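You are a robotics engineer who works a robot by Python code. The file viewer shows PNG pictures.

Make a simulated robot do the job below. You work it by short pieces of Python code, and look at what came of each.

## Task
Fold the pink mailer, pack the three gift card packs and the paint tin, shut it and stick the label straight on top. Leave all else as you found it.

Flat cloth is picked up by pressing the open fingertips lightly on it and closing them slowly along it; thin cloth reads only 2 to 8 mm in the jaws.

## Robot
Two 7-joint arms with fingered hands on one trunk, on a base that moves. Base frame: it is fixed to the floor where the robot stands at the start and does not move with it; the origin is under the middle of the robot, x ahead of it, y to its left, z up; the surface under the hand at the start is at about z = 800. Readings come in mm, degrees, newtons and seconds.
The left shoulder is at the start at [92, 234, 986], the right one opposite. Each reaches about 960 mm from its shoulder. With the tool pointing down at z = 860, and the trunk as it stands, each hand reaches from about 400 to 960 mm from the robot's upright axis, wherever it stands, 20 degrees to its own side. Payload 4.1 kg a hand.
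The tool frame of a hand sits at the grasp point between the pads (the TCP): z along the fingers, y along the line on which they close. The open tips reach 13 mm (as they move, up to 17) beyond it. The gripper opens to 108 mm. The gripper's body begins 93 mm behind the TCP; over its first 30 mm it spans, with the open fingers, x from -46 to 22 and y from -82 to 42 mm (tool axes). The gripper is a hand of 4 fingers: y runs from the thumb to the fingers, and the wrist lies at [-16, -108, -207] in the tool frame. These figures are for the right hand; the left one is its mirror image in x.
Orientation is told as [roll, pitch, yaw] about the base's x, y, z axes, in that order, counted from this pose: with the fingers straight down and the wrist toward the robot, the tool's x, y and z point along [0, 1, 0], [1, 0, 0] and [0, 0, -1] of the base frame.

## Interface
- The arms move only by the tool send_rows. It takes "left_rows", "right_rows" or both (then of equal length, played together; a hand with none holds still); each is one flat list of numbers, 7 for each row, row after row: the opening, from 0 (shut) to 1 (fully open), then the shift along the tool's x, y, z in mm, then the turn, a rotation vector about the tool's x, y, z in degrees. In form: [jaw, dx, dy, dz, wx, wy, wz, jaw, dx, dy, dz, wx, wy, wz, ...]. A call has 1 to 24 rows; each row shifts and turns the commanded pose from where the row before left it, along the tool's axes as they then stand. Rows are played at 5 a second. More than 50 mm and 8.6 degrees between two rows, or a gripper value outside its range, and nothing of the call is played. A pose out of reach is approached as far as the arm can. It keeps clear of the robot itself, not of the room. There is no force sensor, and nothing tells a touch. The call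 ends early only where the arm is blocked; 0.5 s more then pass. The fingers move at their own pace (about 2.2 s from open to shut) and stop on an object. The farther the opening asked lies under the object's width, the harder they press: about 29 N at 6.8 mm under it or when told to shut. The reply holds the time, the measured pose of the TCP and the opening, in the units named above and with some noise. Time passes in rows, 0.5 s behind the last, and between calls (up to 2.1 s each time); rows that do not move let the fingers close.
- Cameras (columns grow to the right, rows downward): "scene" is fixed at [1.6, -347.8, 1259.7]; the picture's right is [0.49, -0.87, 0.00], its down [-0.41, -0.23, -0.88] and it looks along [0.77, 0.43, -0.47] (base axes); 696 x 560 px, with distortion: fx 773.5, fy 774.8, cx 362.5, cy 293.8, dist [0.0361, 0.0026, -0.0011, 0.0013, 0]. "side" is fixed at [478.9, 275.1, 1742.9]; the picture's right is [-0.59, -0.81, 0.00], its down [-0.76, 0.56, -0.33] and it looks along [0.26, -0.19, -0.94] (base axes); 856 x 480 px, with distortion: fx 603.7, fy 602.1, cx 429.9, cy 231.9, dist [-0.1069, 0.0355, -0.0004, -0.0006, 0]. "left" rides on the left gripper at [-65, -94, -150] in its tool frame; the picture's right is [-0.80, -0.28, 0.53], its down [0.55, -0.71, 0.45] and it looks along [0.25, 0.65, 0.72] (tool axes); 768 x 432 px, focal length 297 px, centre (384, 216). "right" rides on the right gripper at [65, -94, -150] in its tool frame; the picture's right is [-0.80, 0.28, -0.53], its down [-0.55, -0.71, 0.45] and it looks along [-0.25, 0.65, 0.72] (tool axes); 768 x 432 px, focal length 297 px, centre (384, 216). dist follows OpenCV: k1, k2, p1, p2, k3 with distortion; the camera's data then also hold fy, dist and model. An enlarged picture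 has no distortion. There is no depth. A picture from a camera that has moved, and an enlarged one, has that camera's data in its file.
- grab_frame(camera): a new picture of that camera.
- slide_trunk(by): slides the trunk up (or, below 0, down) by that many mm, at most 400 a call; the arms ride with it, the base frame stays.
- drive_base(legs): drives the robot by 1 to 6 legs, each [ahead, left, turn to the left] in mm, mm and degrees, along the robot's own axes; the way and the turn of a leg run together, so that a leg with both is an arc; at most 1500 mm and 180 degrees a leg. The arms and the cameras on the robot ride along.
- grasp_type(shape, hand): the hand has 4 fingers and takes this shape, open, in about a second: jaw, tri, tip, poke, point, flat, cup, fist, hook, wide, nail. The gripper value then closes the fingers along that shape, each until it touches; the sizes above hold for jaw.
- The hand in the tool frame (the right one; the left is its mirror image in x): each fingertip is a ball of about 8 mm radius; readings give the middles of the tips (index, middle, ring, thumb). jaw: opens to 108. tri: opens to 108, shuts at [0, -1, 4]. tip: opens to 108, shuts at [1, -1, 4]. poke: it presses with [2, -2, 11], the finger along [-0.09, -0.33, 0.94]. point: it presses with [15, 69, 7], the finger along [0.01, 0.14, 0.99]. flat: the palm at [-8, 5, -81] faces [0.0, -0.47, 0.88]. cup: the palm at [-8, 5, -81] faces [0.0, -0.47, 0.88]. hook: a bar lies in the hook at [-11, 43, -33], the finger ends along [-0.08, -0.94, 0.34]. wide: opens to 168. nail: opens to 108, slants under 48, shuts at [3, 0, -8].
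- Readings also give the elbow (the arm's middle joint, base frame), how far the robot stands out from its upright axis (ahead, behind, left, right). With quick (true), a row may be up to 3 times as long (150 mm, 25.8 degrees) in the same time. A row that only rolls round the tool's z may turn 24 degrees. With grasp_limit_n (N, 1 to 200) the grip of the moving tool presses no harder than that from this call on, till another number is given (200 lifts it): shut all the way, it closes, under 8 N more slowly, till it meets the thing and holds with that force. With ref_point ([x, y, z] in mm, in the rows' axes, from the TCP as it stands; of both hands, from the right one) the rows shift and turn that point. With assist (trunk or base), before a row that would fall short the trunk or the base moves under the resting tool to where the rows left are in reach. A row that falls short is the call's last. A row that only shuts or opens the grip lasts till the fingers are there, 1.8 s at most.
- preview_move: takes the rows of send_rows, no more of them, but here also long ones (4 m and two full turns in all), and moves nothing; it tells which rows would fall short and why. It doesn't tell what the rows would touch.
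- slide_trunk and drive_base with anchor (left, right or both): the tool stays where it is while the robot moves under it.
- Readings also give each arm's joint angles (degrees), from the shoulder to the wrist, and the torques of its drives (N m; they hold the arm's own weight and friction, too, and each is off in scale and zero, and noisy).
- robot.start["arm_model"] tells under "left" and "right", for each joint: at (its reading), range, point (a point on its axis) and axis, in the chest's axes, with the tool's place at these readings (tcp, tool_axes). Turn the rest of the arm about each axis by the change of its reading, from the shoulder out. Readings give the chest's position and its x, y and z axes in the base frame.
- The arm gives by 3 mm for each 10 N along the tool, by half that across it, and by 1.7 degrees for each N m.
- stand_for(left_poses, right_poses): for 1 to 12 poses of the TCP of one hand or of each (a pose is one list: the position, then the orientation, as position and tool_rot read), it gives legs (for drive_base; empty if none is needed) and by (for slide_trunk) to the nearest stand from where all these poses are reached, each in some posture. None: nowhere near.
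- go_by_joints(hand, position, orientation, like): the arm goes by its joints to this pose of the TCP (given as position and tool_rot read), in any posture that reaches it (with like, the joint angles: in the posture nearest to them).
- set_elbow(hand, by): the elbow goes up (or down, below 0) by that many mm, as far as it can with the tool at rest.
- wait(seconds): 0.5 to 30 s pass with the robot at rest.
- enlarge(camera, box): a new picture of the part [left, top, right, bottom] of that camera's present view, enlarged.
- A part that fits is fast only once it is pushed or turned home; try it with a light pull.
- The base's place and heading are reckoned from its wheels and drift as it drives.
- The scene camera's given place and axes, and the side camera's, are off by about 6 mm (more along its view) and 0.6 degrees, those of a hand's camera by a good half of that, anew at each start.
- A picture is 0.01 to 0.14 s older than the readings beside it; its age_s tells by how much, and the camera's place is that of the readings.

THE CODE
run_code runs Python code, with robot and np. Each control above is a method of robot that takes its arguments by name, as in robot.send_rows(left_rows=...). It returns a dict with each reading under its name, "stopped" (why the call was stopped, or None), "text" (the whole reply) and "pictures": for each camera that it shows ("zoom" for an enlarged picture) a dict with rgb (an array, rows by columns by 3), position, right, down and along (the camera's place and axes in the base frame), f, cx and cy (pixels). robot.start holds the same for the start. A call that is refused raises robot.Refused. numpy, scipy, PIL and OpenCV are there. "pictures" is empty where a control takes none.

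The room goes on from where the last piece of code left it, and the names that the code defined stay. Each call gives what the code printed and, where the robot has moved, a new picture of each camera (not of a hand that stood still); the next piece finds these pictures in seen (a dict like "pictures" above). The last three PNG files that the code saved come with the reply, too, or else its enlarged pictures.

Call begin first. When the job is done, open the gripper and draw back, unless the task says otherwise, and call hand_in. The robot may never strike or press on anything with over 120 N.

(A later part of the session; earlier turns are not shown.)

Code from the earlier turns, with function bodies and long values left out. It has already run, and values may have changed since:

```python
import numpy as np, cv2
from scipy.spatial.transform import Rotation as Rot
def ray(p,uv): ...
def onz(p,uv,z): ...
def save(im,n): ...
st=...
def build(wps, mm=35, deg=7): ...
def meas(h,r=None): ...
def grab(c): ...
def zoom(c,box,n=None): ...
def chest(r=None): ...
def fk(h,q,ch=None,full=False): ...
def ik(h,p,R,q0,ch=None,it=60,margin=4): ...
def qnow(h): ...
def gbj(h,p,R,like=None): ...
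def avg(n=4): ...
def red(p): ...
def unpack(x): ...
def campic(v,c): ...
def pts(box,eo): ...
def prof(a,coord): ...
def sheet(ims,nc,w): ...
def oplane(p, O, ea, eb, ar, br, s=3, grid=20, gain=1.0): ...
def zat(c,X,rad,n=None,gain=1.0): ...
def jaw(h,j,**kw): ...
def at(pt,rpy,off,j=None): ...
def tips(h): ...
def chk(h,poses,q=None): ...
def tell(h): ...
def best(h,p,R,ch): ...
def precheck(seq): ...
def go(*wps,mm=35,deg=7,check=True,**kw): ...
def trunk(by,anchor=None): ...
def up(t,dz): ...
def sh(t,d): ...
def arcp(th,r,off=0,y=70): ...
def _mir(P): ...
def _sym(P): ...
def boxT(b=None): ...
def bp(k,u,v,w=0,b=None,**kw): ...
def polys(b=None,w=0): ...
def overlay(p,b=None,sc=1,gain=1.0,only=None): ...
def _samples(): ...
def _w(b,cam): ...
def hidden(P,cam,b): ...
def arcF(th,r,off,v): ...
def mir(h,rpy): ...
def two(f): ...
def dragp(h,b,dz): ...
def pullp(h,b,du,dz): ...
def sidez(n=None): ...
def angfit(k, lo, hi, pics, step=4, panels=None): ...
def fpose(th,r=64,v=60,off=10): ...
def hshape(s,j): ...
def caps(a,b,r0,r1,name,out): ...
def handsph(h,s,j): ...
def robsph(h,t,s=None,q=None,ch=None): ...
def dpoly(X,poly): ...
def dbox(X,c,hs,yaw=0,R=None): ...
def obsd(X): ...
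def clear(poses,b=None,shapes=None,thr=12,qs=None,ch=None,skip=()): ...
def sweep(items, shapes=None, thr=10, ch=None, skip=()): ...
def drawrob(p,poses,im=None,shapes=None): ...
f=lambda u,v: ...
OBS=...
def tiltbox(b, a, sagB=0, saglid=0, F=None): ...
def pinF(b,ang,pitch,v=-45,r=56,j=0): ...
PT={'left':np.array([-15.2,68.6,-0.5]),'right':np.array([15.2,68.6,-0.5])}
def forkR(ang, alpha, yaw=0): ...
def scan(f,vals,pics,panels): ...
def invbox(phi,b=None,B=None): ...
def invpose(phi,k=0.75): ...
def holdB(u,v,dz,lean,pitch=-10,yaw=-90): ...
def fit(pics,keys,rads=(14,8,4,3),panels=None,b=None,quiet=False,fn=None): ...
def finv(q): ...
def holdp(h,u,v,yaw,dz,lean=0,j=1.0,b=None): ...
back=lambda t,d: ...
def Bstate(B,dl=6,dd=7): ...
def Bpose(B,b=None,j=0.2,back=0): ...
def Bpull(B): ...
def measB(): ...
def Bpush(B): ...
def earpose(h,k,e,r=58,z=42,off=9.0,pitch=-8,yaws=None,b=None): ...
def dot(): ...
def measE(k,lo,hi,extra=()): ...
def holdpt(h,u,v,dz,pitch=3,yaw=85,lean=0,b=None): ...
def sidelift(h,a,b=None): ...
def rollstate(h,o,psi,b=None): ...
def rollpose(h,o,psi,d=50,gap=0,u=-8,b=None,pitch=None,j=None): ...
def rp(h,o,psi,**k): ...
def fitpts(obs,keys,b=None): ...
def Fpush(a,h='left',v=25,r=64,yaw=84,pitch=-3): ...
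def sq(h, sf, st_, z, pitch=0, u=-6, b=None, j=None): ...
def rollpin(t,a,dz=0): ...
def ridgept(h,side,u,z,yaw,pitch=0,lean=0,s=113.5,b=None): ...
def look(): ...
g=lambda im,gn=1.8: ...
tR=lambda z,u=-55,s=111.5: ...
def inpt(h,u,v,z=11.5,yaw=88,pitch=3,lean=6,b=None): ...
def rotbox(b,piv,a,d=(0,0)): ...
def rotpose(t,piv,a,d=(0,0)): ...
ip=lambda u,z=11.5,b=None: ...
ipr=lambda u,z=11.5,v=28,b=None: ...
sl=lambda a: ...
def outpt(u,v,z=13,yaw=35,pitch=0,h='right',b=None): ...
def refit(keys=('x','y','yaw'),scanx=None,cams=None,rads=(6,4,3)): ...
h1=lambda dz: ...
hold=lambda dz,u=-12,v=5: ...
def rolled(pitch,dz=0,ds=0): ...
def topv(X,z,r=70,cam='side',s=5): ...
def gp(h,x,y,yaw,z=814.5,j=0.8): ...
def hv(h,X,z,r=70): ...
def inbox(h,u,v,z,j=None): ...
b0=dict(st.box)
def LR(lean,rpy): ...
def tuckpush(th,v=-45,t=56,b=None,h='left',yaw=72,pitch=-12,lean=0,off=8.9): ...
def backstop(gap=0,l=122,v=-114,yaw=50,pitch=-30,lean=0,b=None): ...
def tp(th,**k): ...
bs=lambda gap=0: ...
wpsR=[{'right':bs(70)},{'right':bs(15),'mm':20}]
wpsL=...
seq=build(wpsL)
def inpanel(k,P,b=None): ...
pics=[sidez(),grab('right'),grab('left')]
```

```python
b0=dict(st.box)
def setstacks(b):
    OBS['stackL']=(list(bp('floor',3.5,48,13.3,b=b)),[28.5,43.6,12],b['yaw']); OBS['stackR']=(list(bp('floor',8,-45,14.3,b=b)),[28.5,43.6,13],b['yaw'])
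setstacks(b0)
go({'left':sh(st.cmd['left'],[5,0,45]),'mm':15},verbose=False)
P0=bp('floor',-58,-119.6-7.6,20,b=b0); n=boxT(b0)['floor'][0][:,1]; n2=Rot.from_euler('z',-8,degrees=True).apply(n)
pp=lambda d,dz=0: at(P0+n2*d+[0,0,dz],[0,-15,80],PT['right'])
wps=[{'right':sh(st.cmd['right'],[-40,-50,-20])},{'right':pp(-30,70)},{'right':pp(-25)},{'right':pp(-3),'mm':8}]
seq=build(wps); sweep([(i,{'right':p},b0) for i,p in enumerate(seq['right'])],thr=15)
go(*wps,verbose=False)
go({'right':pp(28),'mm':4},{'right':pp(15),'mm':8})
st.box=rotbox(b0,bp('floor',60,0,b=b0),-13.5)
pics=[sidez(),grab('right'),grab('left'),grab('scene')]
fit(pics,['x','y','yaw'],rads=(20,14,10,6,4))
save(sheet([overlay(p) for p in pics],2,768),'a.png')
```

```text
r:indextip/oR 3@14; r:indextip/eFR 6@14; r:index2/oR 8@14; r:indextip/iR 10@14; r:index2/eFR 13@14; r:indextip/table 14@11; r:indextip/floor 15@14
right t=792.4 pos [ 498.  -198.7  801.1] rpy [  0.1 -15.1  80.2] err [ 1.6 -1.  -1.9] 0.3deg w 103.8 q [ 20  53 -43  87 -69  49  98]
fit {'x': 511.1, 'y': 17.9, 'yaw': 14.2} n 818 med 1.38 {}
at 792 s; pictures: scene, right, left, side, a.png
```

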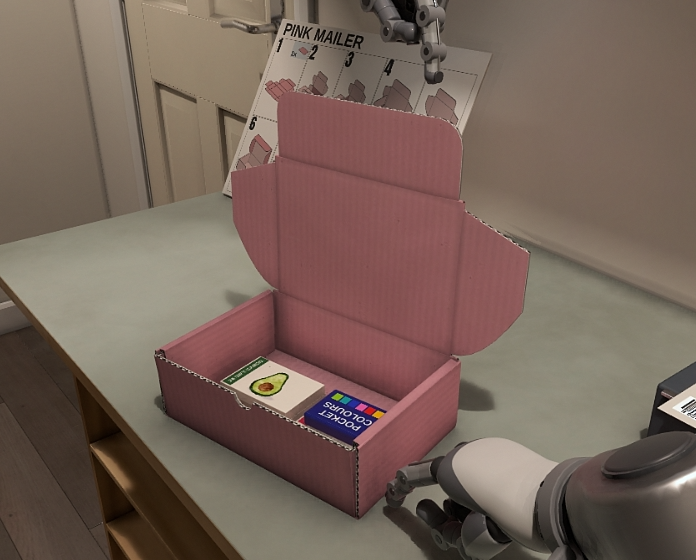

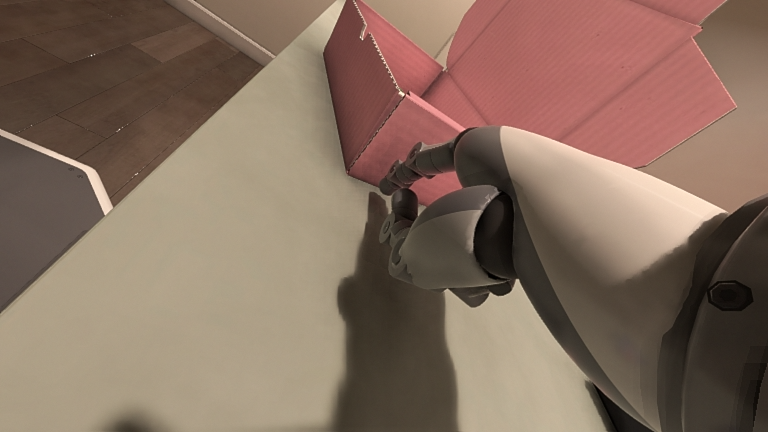

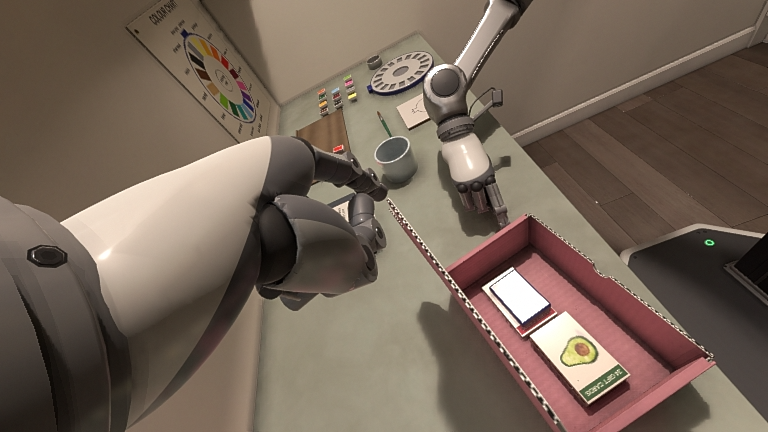

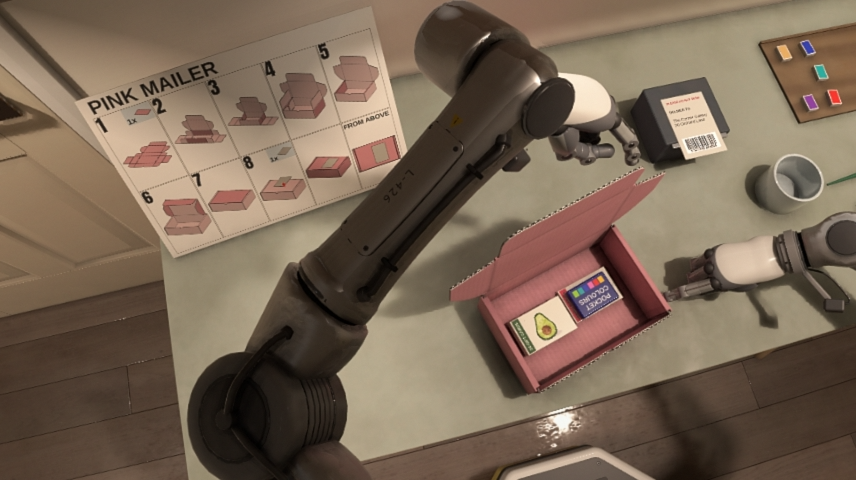

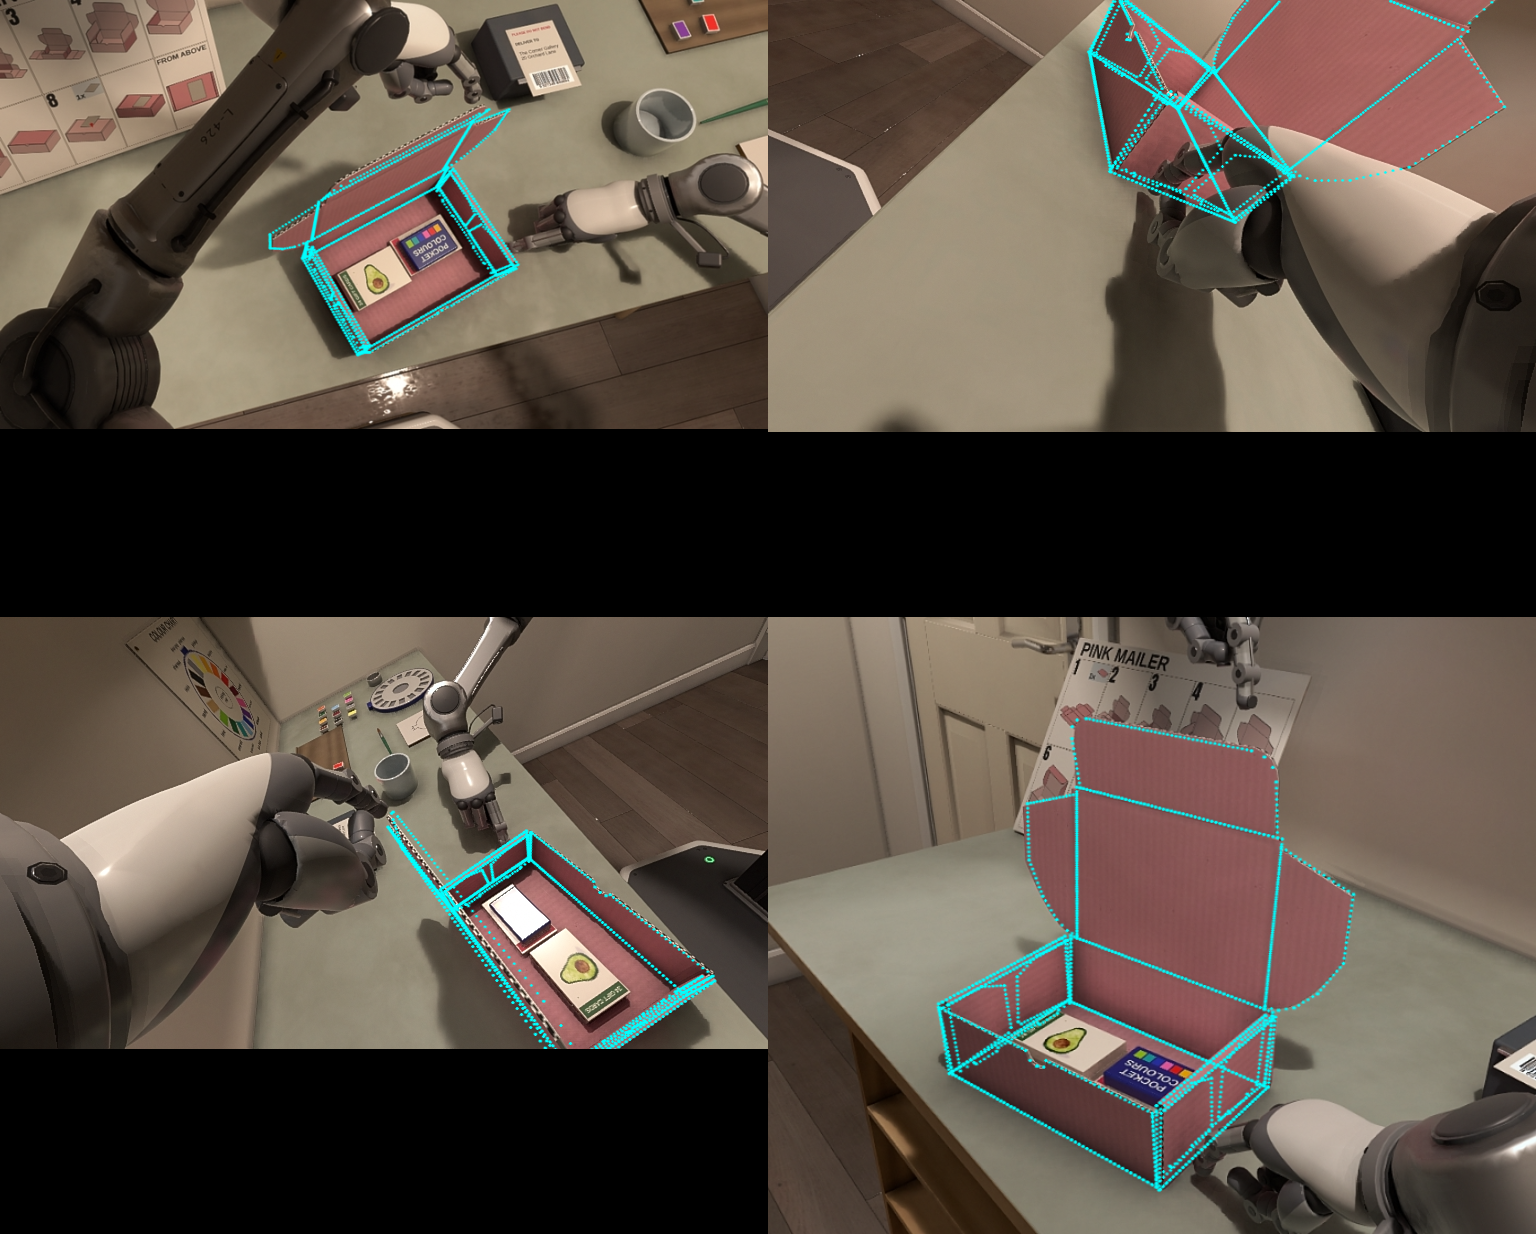

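```python
st.box['tuck']=6; b0=dict(st.box); setstacks(b0)
P0=bp('floor',-76.5-1.35-7.6-1,100,16,b=b0); n2=np.array([np.cos(np.radians(4)),np.sin(np.radians(4)),0])
pp=lambda d,dz=0,dy=0: at(P0+n2*d+[0,dy,dz],[0,-12,40],PT['right'])
wps=[{'right':at([420,-150,835],[0,-15,65],PT['right'])},{'right':pp(-10,10,-180)},{'right':pp(-20,5,-30)},{'right':pp(-15)},{'right':pp(-4),'mm':8}]
seq=build(wps); sweep([(i,{'right':p,'left':st.cmd['left']},b0) for i,p in enumerate(seq['right'])],thr=15)
b1=rotbox(b0,bp('floor',0,-196,b=b0),-11)
sweep([('end',{'right':pp(55),'left':st.cmd['left']},b1)],thr=25,skip=('stackL','stackR'))
print(precheck(build(wps+[{'right':pp(55)}])), b1['x'],b1['y'])
```

```text
r:indextip/F 4@14; r:index2/F 9@14; r:indextip/table 10@12; r:indextip/eFL 10@14; r:indextip/oR 11@0; r:indextip/floor 12@14; r:indextip/iL 13@14; r:indextip/oL 13@14
r:IK -2@end; r:indextip/F -0@end; r:index2/F 4@end; r:ring1/F 5@end; r:ring2/F 5@end; r:indextip/floor 10@end; r:indextip/table 10@end; r:index1/F 14@end; r:middle2/F 16@end; r:middle1/F 16@end; r:palm/F 17@end; r:index2/table 21@end; r:index2/floor 22@end
True 548.2146833313691 23.532031963772596
at 792 s; pictures: scene, side
```

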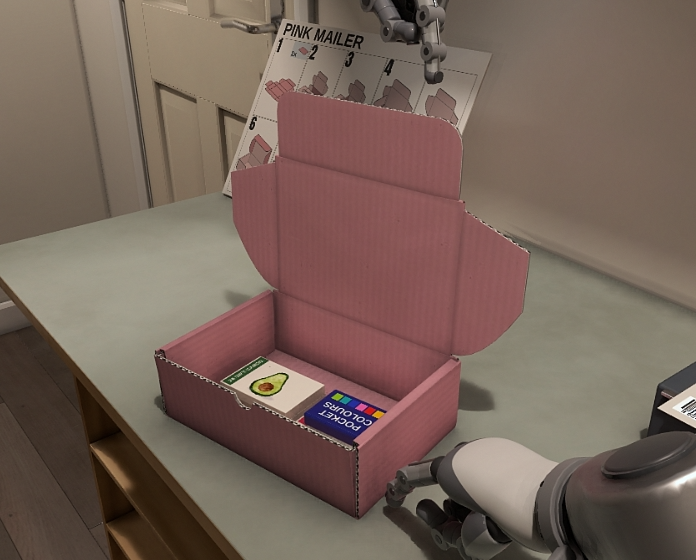

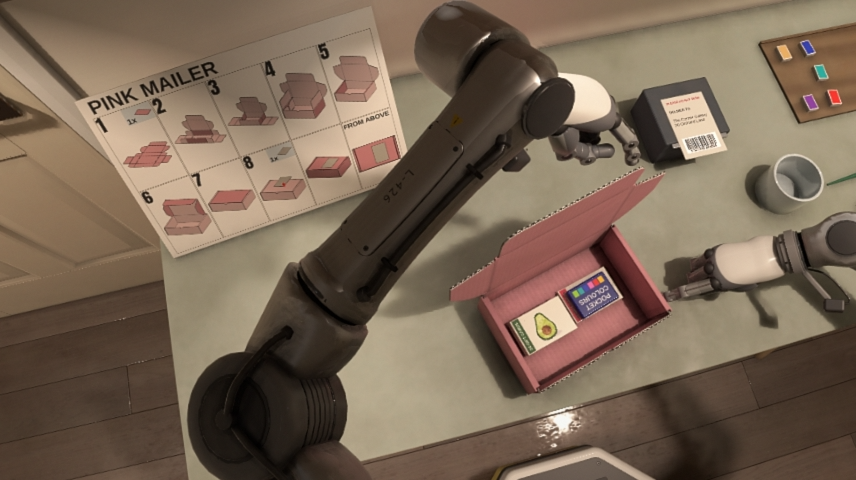

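```python
go(*wps,verbose=False)
P1=at(P0+n2*50,[0,-12,32],PT['right'])
go({'right':P1,'mm':5},{'right':sh(P1,[-18,0,0]),'mm':8})
st.box=rotbox(b0,bp('floor',0,-196,b=b0),-10)
pics=[sidez(),grab('right'),grab('left'),grab('scene')]
fit(pics,['x','y','yaw'],rads=(20,14,10,6,4))
fit(pics,['x','y','yaw','B','F','tuck'],rads=(4,3))
save(sheet([overlay(p) for p in pics],2,768),'a.png')
```

```text
right t=800.6 pos [388.5  47.8 802.3] rpy [  0.2 -11.8  32.3] err [ 2.6 -0.8 -0.5] 0.4deg w 103.8 q [ 24  28 -85 121 -20 -71  69]
fit {'x': 541.1, 'y': 22.1, 'yaw': 4.2} n 846 med 1.25 {}
fit {'x': 543.4, 'y': 22.2, 'yaw': 4.3, 'B': 86.5, 'F': 85.7, 'tuck': 3.2} n 764 med 0.58 {'B': 0, 'F': 120, 'tuck': 78}
at 801 s; pictures: scene, right, side, a.png
```

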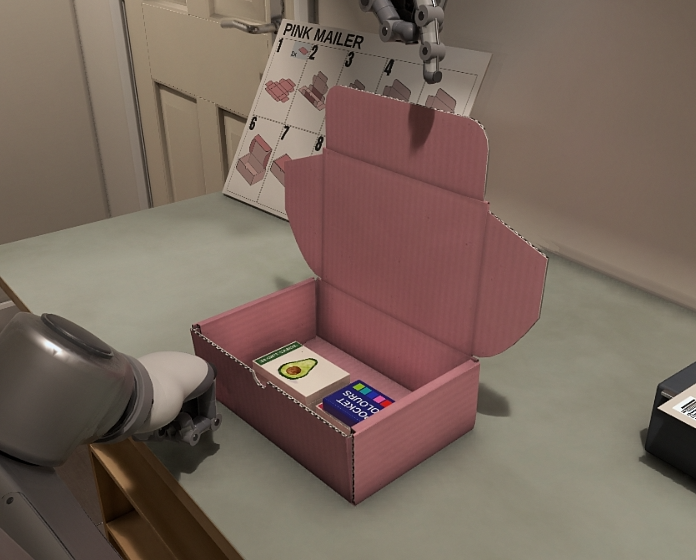

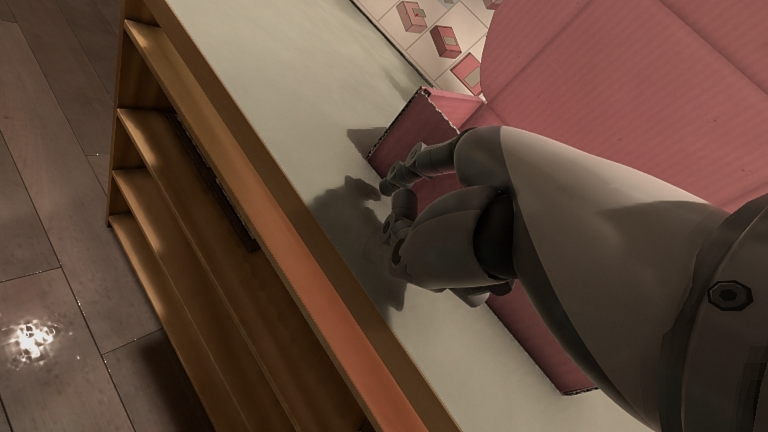

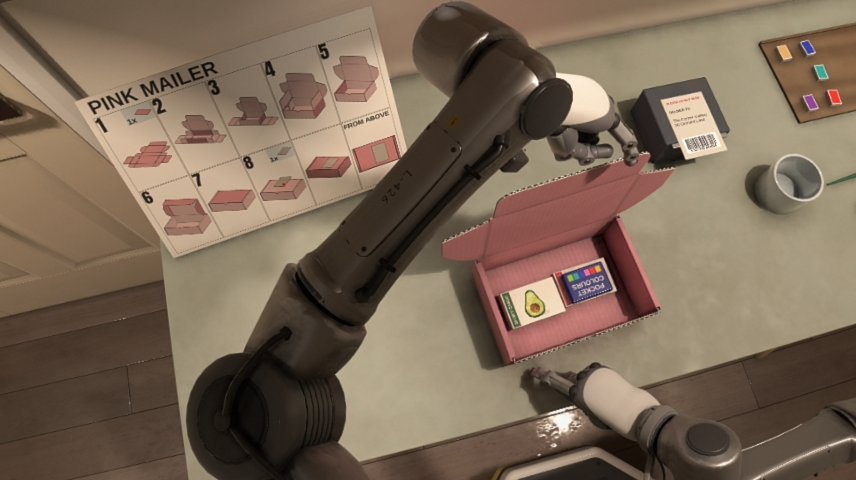

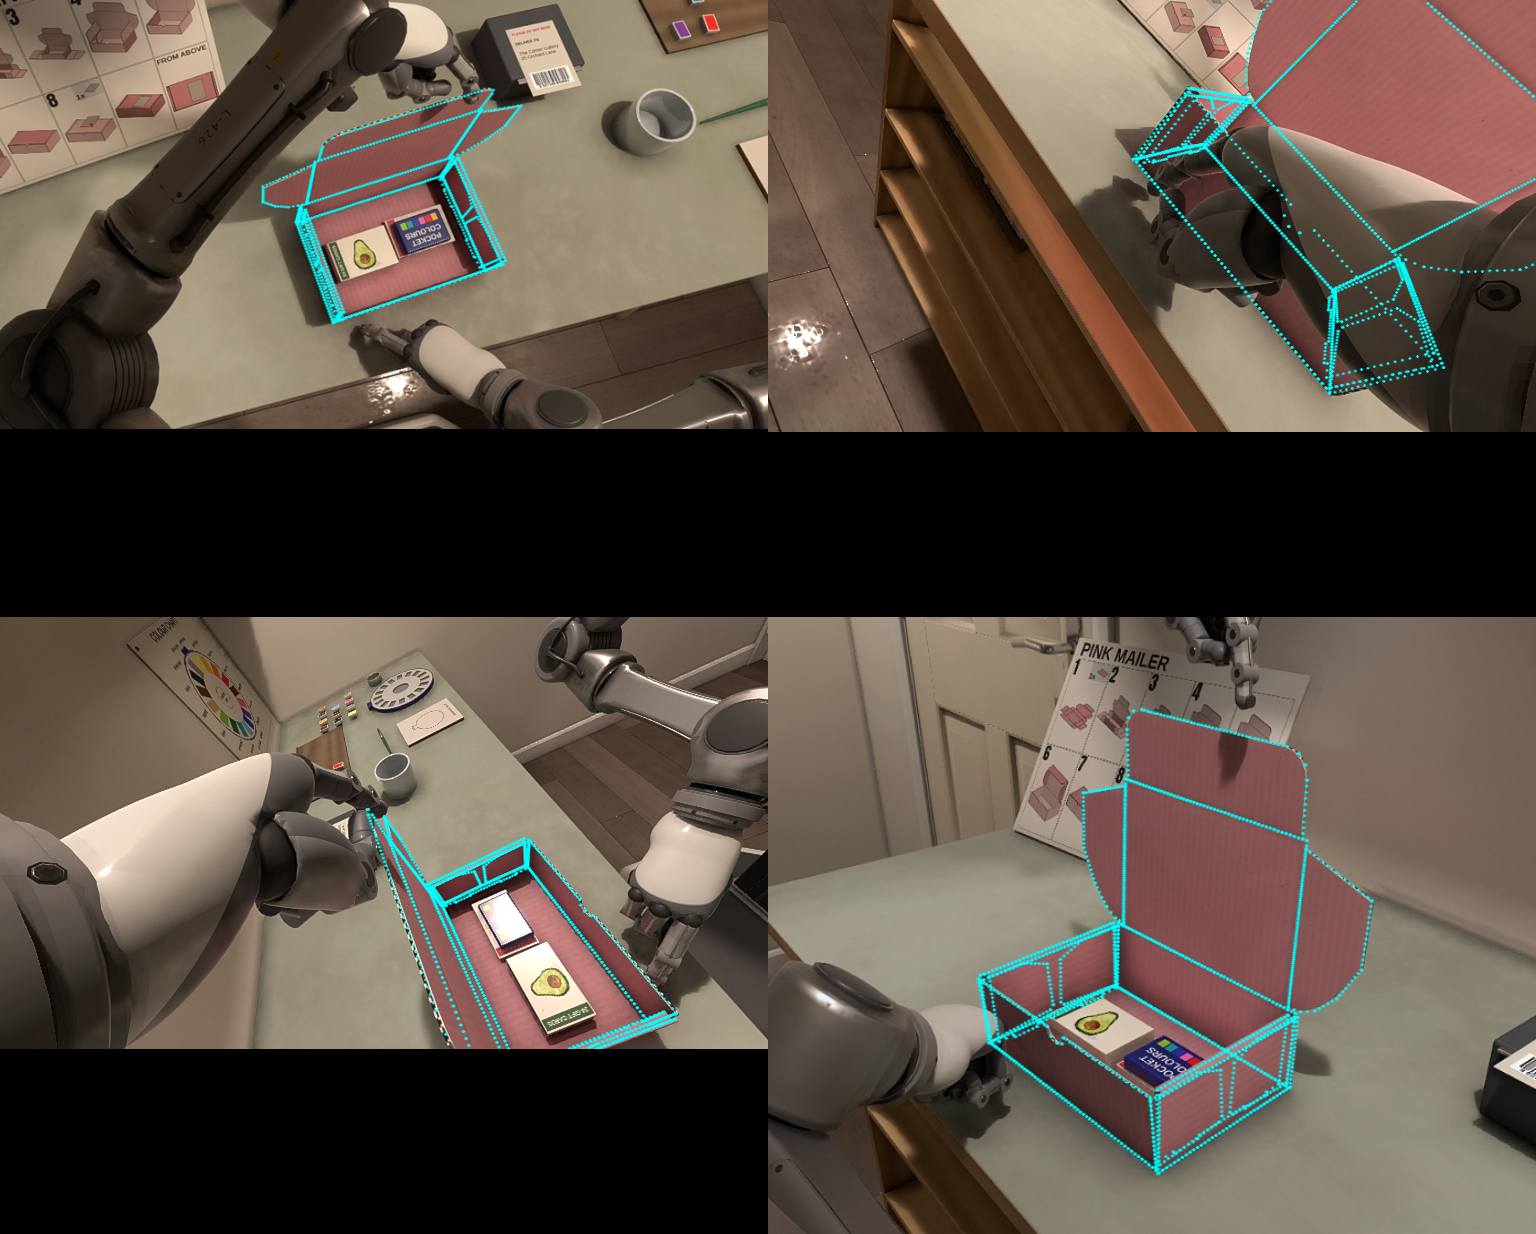

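```python
b0=dict(st.box); setstacks(b0)
def bs(gap=0,l=126,v=-42,yaw=42,pitch=-60,b=None):
    b=b or b0
    return at(bp('lid',149.7+l,v,8.9+gap,b=b),[0,pitch,b['yaw']+yaw],PT['right'])
tp2=lambda th,**k: tp(th,v=-55,**k)
for pitch in (-55,-62):
  for yaw in (35,45):
    print(pitch,yaw,end=': ')
    sweep([(th,{'left':tp2(th),'right':bs(pitch=pitch,yaw=yaw)},{**b0,'tuck':th}) for th in (0,20,40,60,80,95)],thr=12)
chk('right',[bs()]); chk('left',[tp2(0,off=20),tp2(50),tp2(95)])
```

```text
-55 35: r:index1/tuck -7@95; r:middle1/tuck -0@95; r:indextip/lid -0@0; l:indextip/tuck 0@95; r:index2/tuck 1@95; l:index2/tuck 2@0; r:indextip/tuck 9@95; LR:indextip/index1 9@95; r:palm/tuck 10@95; r:index2/lid 10@0; r:ring1/lid 11@0; r:ring2/lid 11@0; r:ring2/dR 11@0; r:ring1/dR 11@0
-55 45: r:index1/tuck -7@95; r:ring2/dR -1@0; r:ring1/dR -1@0; r:ring1/lid -1@0; r:ring2/lid -1@0; r:indextip/lid -0@0; l:indextip/tuck 0@95; r:index2/tuck 1@95; l:index2/tuck 2@0; r:middle1/tuck 4@95; r:index2/lid 8@0; r:indextip/tuck 9@95; r:palm/tuck 10@95; LR:indextip/index1 15@95
-62 35: r:indextip/lid -0@0; l:indextip/tuck 0@95; l:index2/tuck 2@0; r:index1/tuck 2@95; r:index2/tuck 6@95; r:middle1/tuck 8@95; r:ring1/lid 9@0; r:ring2/lid 9@0; r:ring2/dR 9@0; r:ring1/dR 9@0; r:index2/lid 10@0; r:indextip/tuck 10@95; LR:indextip/index1 14@95
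-62 45: r:ring1/lid -2@0; r:ring2/lid -2@0; r:ring2/dR -2@0; r:ring1/dR -2@0; r:indextip/lid -0@0; l:indextip/tuck 0@95; l:index2/tuck 2@0; r:index1/tuck 2@95; r:index2/tuck 7@95; r:index2/lid 9@0; r:ringtip/dR 10@0; r:indextip/tuck 10@95; r:middle2/lid 11@0; r:middle1/lid 11@0; r:middle1/tuck 11@95; LR:indextip/index1 19@95
right [612.1 -49.2 941. ] [  0.  -60.   46.3] q [  7  17 -21  92 -58  24  79] e 0.0 0.0 elbow [ 150.6 -335.5  905.6] wrist [ 462.7 -229.1  950.7]
left [ 669.5   44.2 1072.4] [-12.   -2.5 -87.1] q [ 71  35 -48  78 105 -80 -31] e 0.0 0.0 elbow [ 446.2  361.4 1214.4] wrist [ 722.5  163.6 1266.7]
left [ 606.6   40.  1057.5] [  0.   -8.8 -82.4] q [ 60  46 -49 110  90 -61 -16] e 0.0 0.0 elbow [ 396.1  445.1 1178.4] wrist [ 604.3  179.6 1245.5]
left [ 578.2   38.5 1018.3] [  0.  -10.  -76.4] q [ 54  48 -52 118  77 -55  -5] e 0.0 0.0 elbow [ 372.   463.3 1149.5] wrist [ 560.4  180.8 1203.4]
at 801 s; pictures: none, as the robot has not moved
```

```python
bs2=lambda gap=0,**k: bs(gap,**{**dict(l=121,yaw=32,pitch=-65),**k})
sweep([(th,{'left':tp2(th),'right':bs2()},{**b0,'tuck':th}) for th in (0,20,40,60,80,95)],thr=12)
wpsR=[{'right':at([430,0,860],[0,-20,40],PT['right'])},{'right':at([480,-50,960],[0,-40,45],PT['right'])},{'right':bs2(70)},{'right':bs2(12),'mm':15}]
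wpsL=[{'left':sh(tp2(0,off=22),[0,0,42])},{'left':tp2(0,off=18),'mm':12}]
seq=build(wpsL); sweep([(i,{'left':p},b0) for i,p in enumerate(seq['left'])],thr=15); print(precheck(seq))
seq=build(wpsR); sweep([(i,{'right':p},b0) for i,p in enumerate(seq['right'])],thr=15); print(precheck(seq))
go(*wpsR); go(*wpsL)
print(inpanel('tuck',tips('left')[0]),inpanel('lid',tips('right')[0]))
```

```text
r:indextip/lid -0@0; l:indextip/tuck 0@95; l:index2/tuck 2@0; r:index2/lid 11@0; r:ring1/lid 11@0; r:ring2/lid 11@0; r:ring2/dR 11@0; r:ring1/dR 11@0; r:index1/tuck 11@95; LR:indextip/index1 19@95
l:indextip/tuck 12@5; l:index2/tuck 15@5
True
r:wrist/table 5@15; r:forearm/table 12@15; r:indextip/lid 12@15; r:indextip/F 15@4
True
right t=804.3 pos [600.1 -46.4 932.1] rpy [  0.  -64.6  36.6] err [ 1.8 -2.1 -1.8] 0.5deg w 103.8 q [  0   6 -17  94 -56  21  64]
left t=806.5 pos [ 667.1   45.3 1072.2] rpy [-12.4  -2.4 -87.1] err [-0.3  1.3 -0.3] 0.4deg w 0.2 q [ 70  36 -47  79 105 -80 -30]
[353.8 -52.8 -21. ] [266.  -44.2  19.6]
at 807 s; pictures: scene, right, left, side
```

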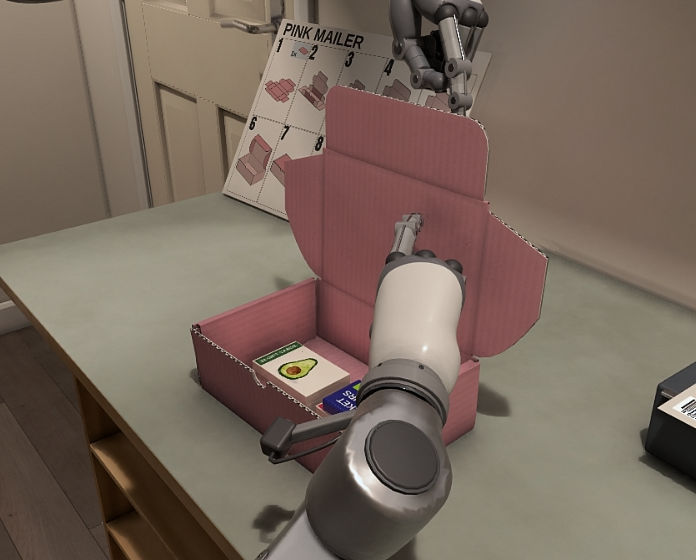

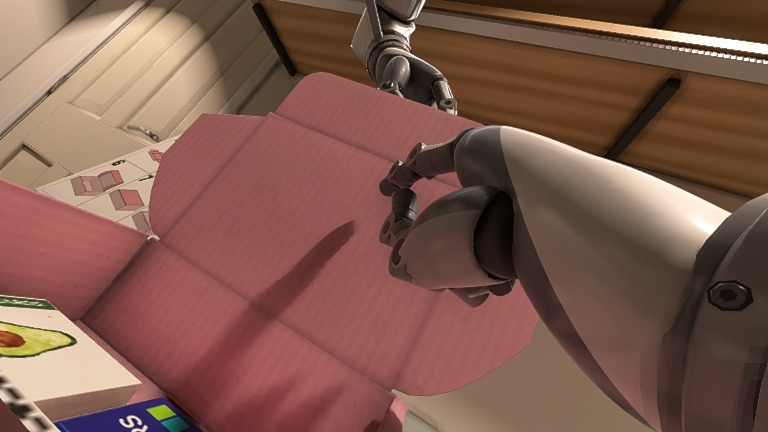

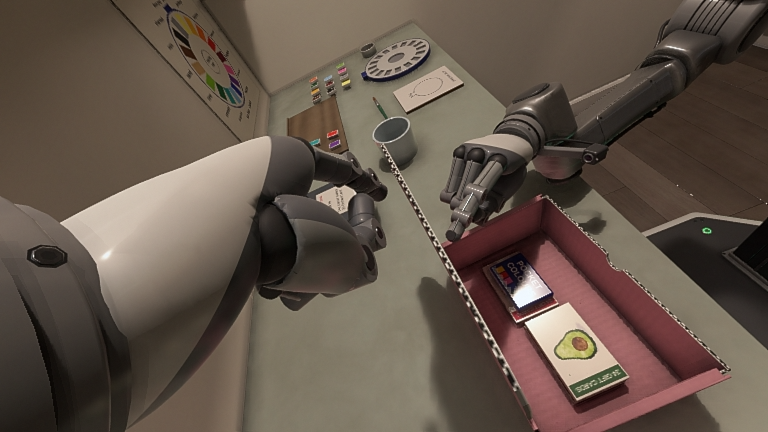

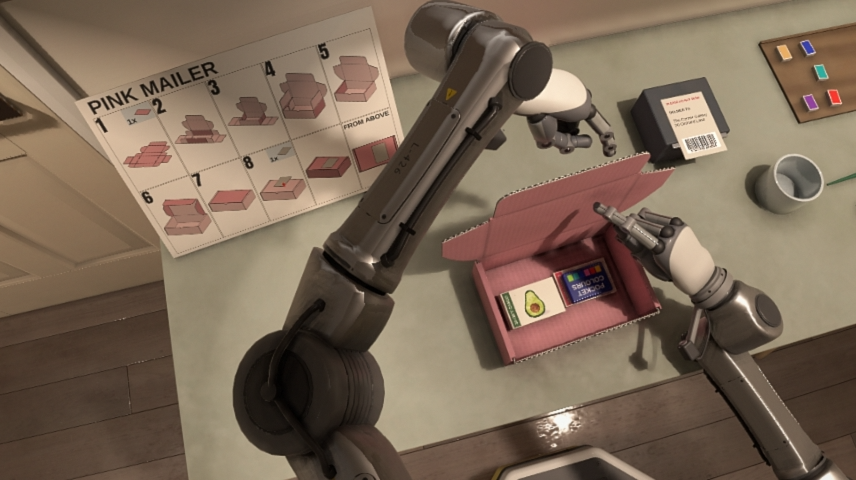

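```python
bs2=lambda gap=0,**k: bs(gap,**{**dict(l=126,yaw=32,pitch=-63),**k})
go({'right':bs2(10)},{'right':bs2(2),'mm':4},verbose=False)
go(*[{'left':tp2(th),'mm':4} for th in (3,10,18,26,34,45)])
print(inpanel('lid',tips('right')[0]))
pics=[sidez(),grab('right'),grab('left'),grab('scene')]
st.box.update(tuck=35)
fit(pics,['x','y','yaw'],rads=(14,10,6,4))
scan(lambda a:{**st.box,'tuck':a},np.arange(10,70),pics,['tuck'])
fit(pics,['x','y','yaw','B','lid','tuck'],rads=(8,6,4,3))
save(sheet([overlay(p) for p in pics],2,768),'a.png')
```

```text
left t=811.7 pos [ 612.4   41.8 1061.4] rpy [ -0.1  -8.1 -82.2] err [1.  1.5 0.3] 0.8deg w 0.2 q [ 60  45 -47 109  89 -63 -16]
[271.1 -43.1  11.9]
fit {'x': 537.5, 'y': 27.3, 'yaw': 0.6} n 427 med 1.60 {}
scan 35 4.56 vs 2.71
fit {'x': 540.0, 'y': 27.4, 'yaw': 0.6, 'B': 79.0, 'lid': 12.5, 'tuck': 31.0} n 403 med 1.31 {'B': 15, 'lid': 29, 'tuck': 49}
at 812 s; pictures: scene, right, left, side, a.png
```

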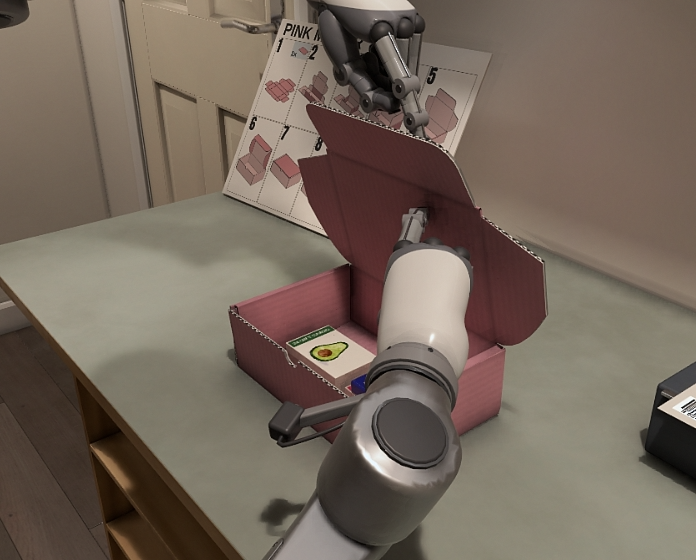

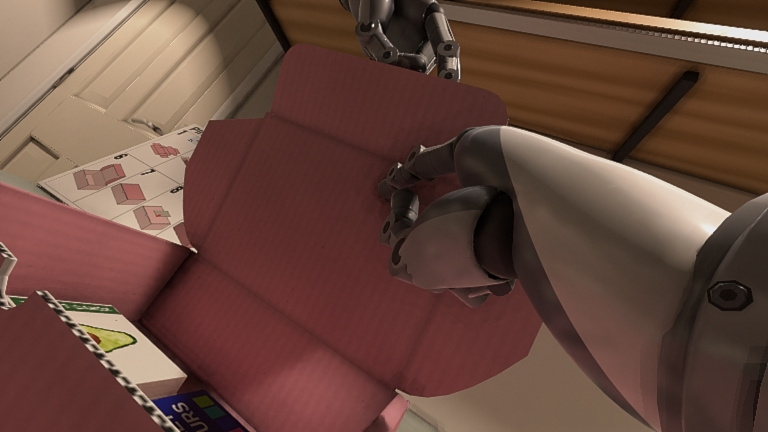

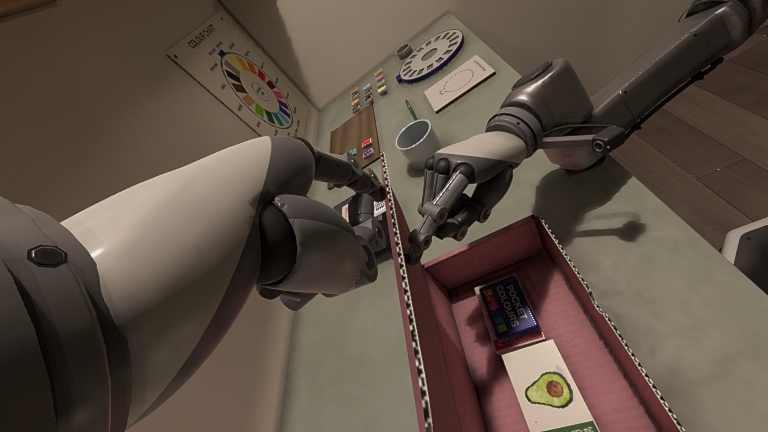

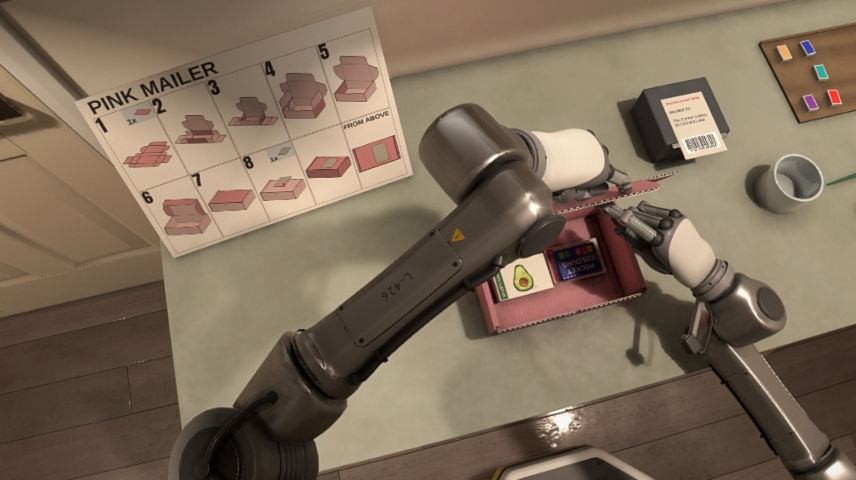

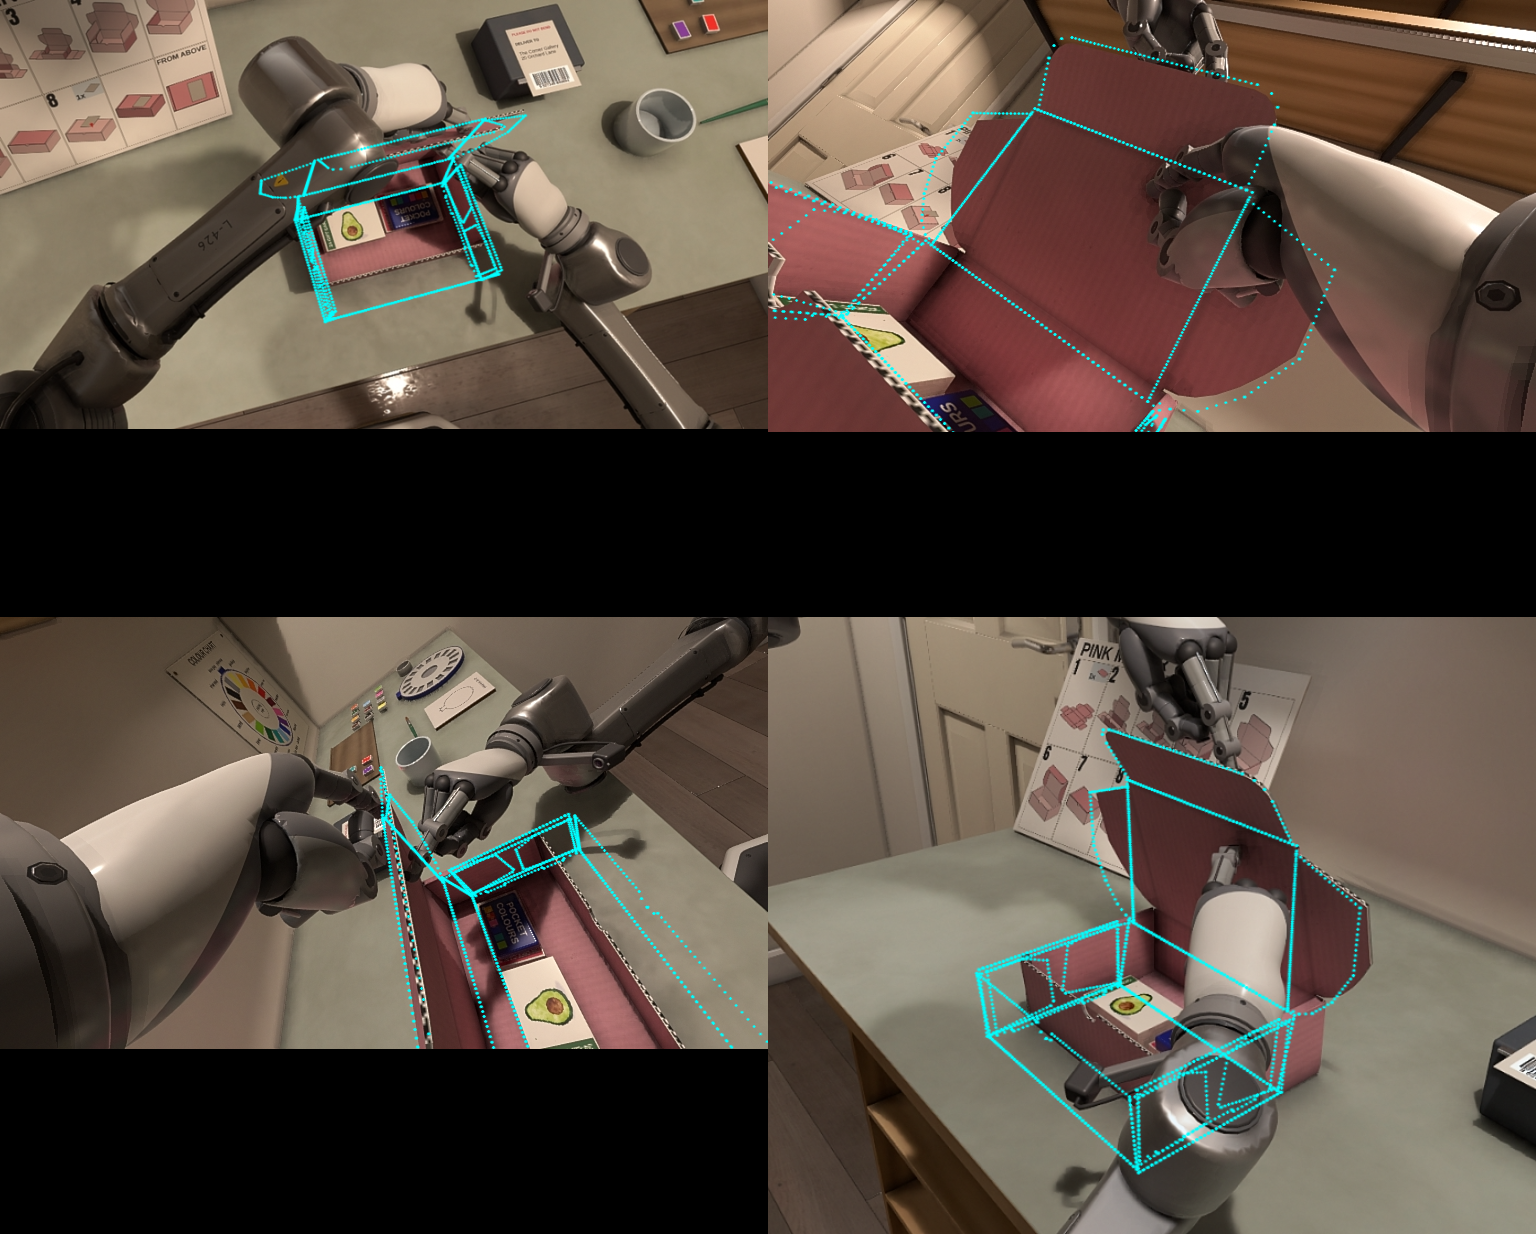

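```python
st.box={**b0,'x':583,'y':24,'yaw':1,'B':85,'lid':20,'tuck':15}
def bx(a): return {**st.box,'x':a}
scan(bx,np.arange(560,610),pics,['F','oR','oL','rL','rR'])
fit(pics,['x','y','yaw'],rads=(14,10,6,4))
scan(lambda a:{**st.box,'lid':a,'tuck':35-a},np.arange(5,40),pics,['dL','dR'])
scan(lambda a:{**st.box,'tuck':a},np.arange(0,50),pics,['tuck'])
fit(pics,['x','y','yaw','B','lid','tuck','F'],rads=(8,6,4,3))
save(sheet([overlay(p) for p in pics],2,768),'a.png')
print(inpanel('tuck',tips('left')[0]),inpanel('lid',tips('right')[0]))
```

```text
scan 584 17.76 vs 13.35
fit {'x': 583.6, 'y': 27.1, 'yaw': 0.4} n 691 med 1.31 {}
scan 20 5.90 vs 3.15
scan 13 4.98 vs 2.98
fit {'x': 584.0, 'y': 27.0, 'yaw': 0.4, 'B': 86.6, 'lid': 17.6, 'tuck': 18.2, 'F': 84.9} n 638 med 1.13 {'B': 12, 'lid': 27, 'tuck': 38, 'F': 59}
[354.7 -53.3  -9.1] [278.5 -42.4  12.6]
at 812 s; pictures: a.png
```

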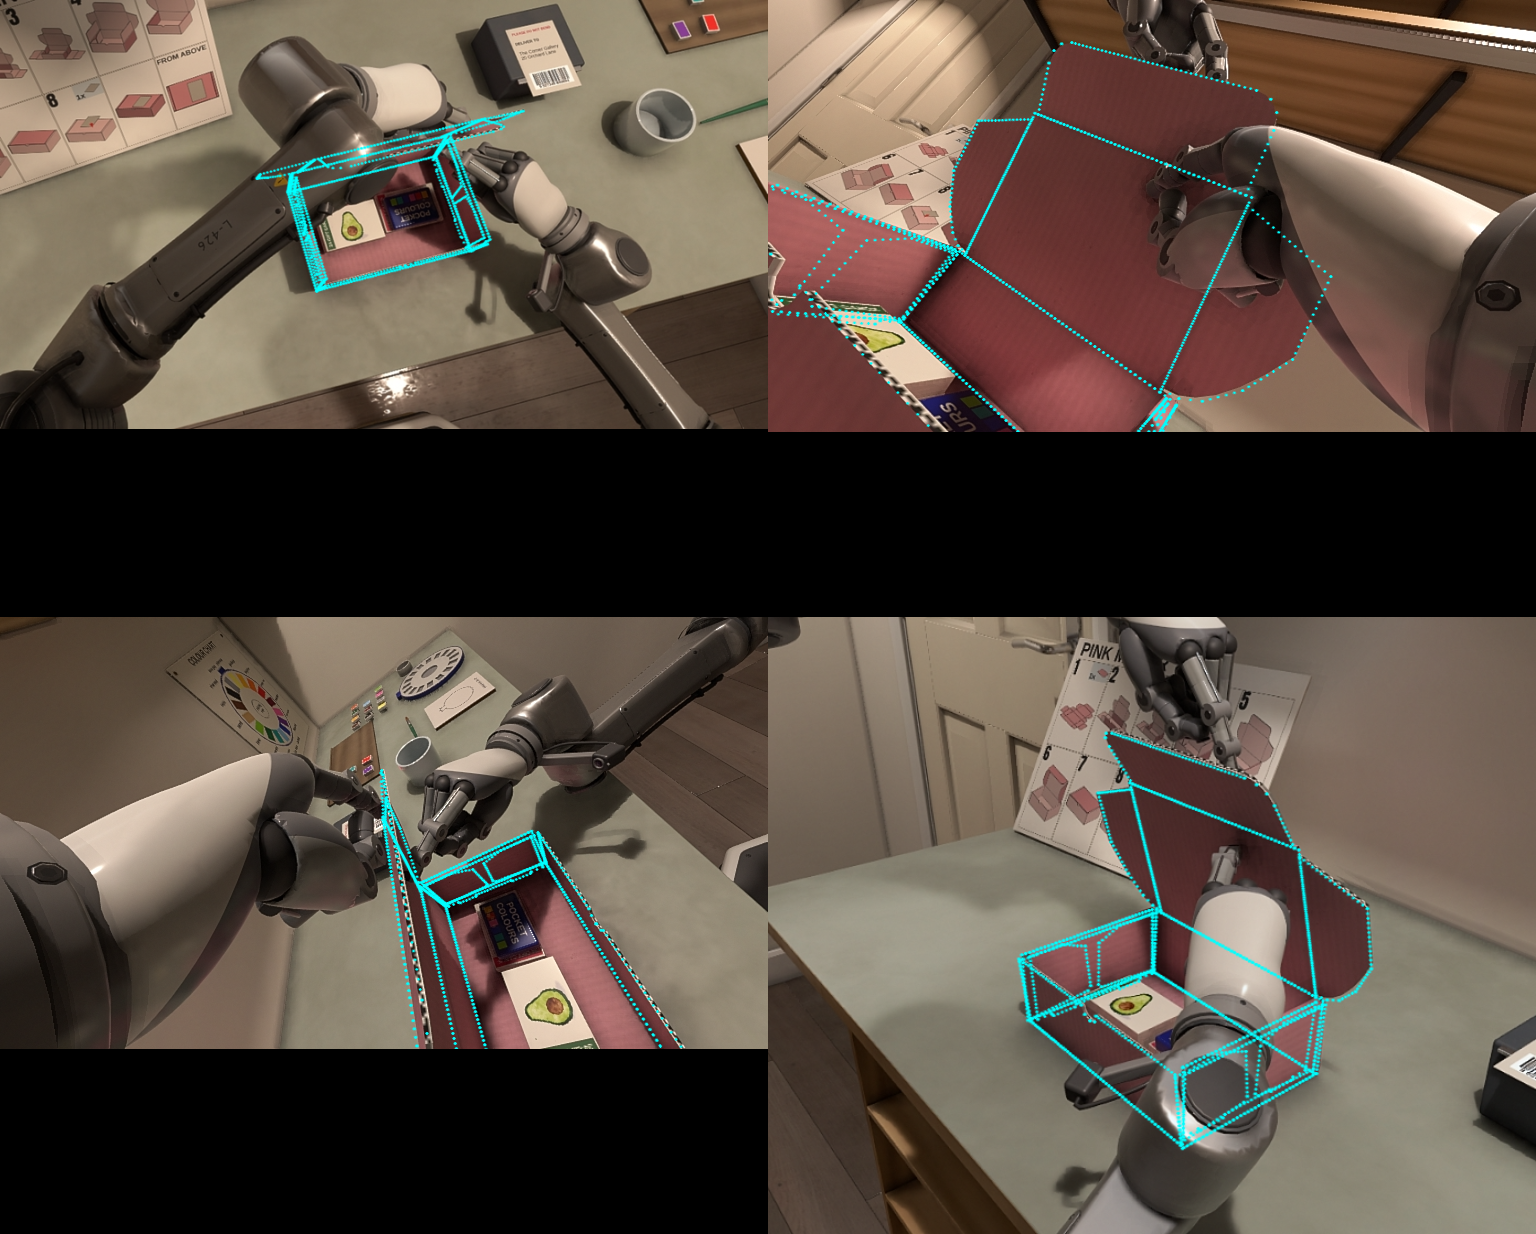

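```python
p=pics[1]
o,v=ray(p,(612,163)); A=o+v*(1002-o[0])/v[0]; print('bracket at wall',A,'front',onz(p,(692,76),A[2]),'edge',onz(p,(700,62),A[2]),onz(p,(450,25),A[2]))
b1=dict(st.box)
def tq(lid,th,**k): return tp2(th,b={**b1,'lid':lid},**k)
cur=st.cmd['left']
P=lambda lid,th,off=8.9: at(bp('tuck',299.5+56,-53,-off,b=b1,lid=lid,tuck=th),LR(3,[0,-3,-92]),PT['left'])
go({'left':P(13,13),'mm':5},{'left':P(8,8),'mm':6},{'left':P(4,4),'mm':6})
pics=[sidez(),grab('right'),grab('left'),grab('scene')]
st.box.update(lid=5,tuck=5)
fit(pics,['x','y','yaw','lid','tuck'],rads=(10,8,6,4,3))
print(inpanel('tuck',tips('left')[0]),inpanel('lid',tips('right')[0])); dot()
```

```text
bracket at wall [1002.  -233.3 1373.1] front [ 792.2 -234.1 1373.1] edge [ 771.6 -229.9 1373.1] [ 782.4  109.8 1373.1]
left t=815.1 pos [ 684.5   43.6 1075.9] rpy [ -3.1  -2.9 -91.8] err [-0.9  1.6  0.2] 0.2deg w 0.2 q [ 70  36 -47  81 101 -77 -37]
fit {'x': 586.4, 'y': 27.0, 'yaw': -0.1, 'lid': 6.8, 'tuck': 4.3} n 744 med 0.84 {'lid': 35, 'tuck': 81}
[353.7 -49.1 -17.4] [275.6 -41.3  36.4]
at 815 s; pictures: scene, left, side
```

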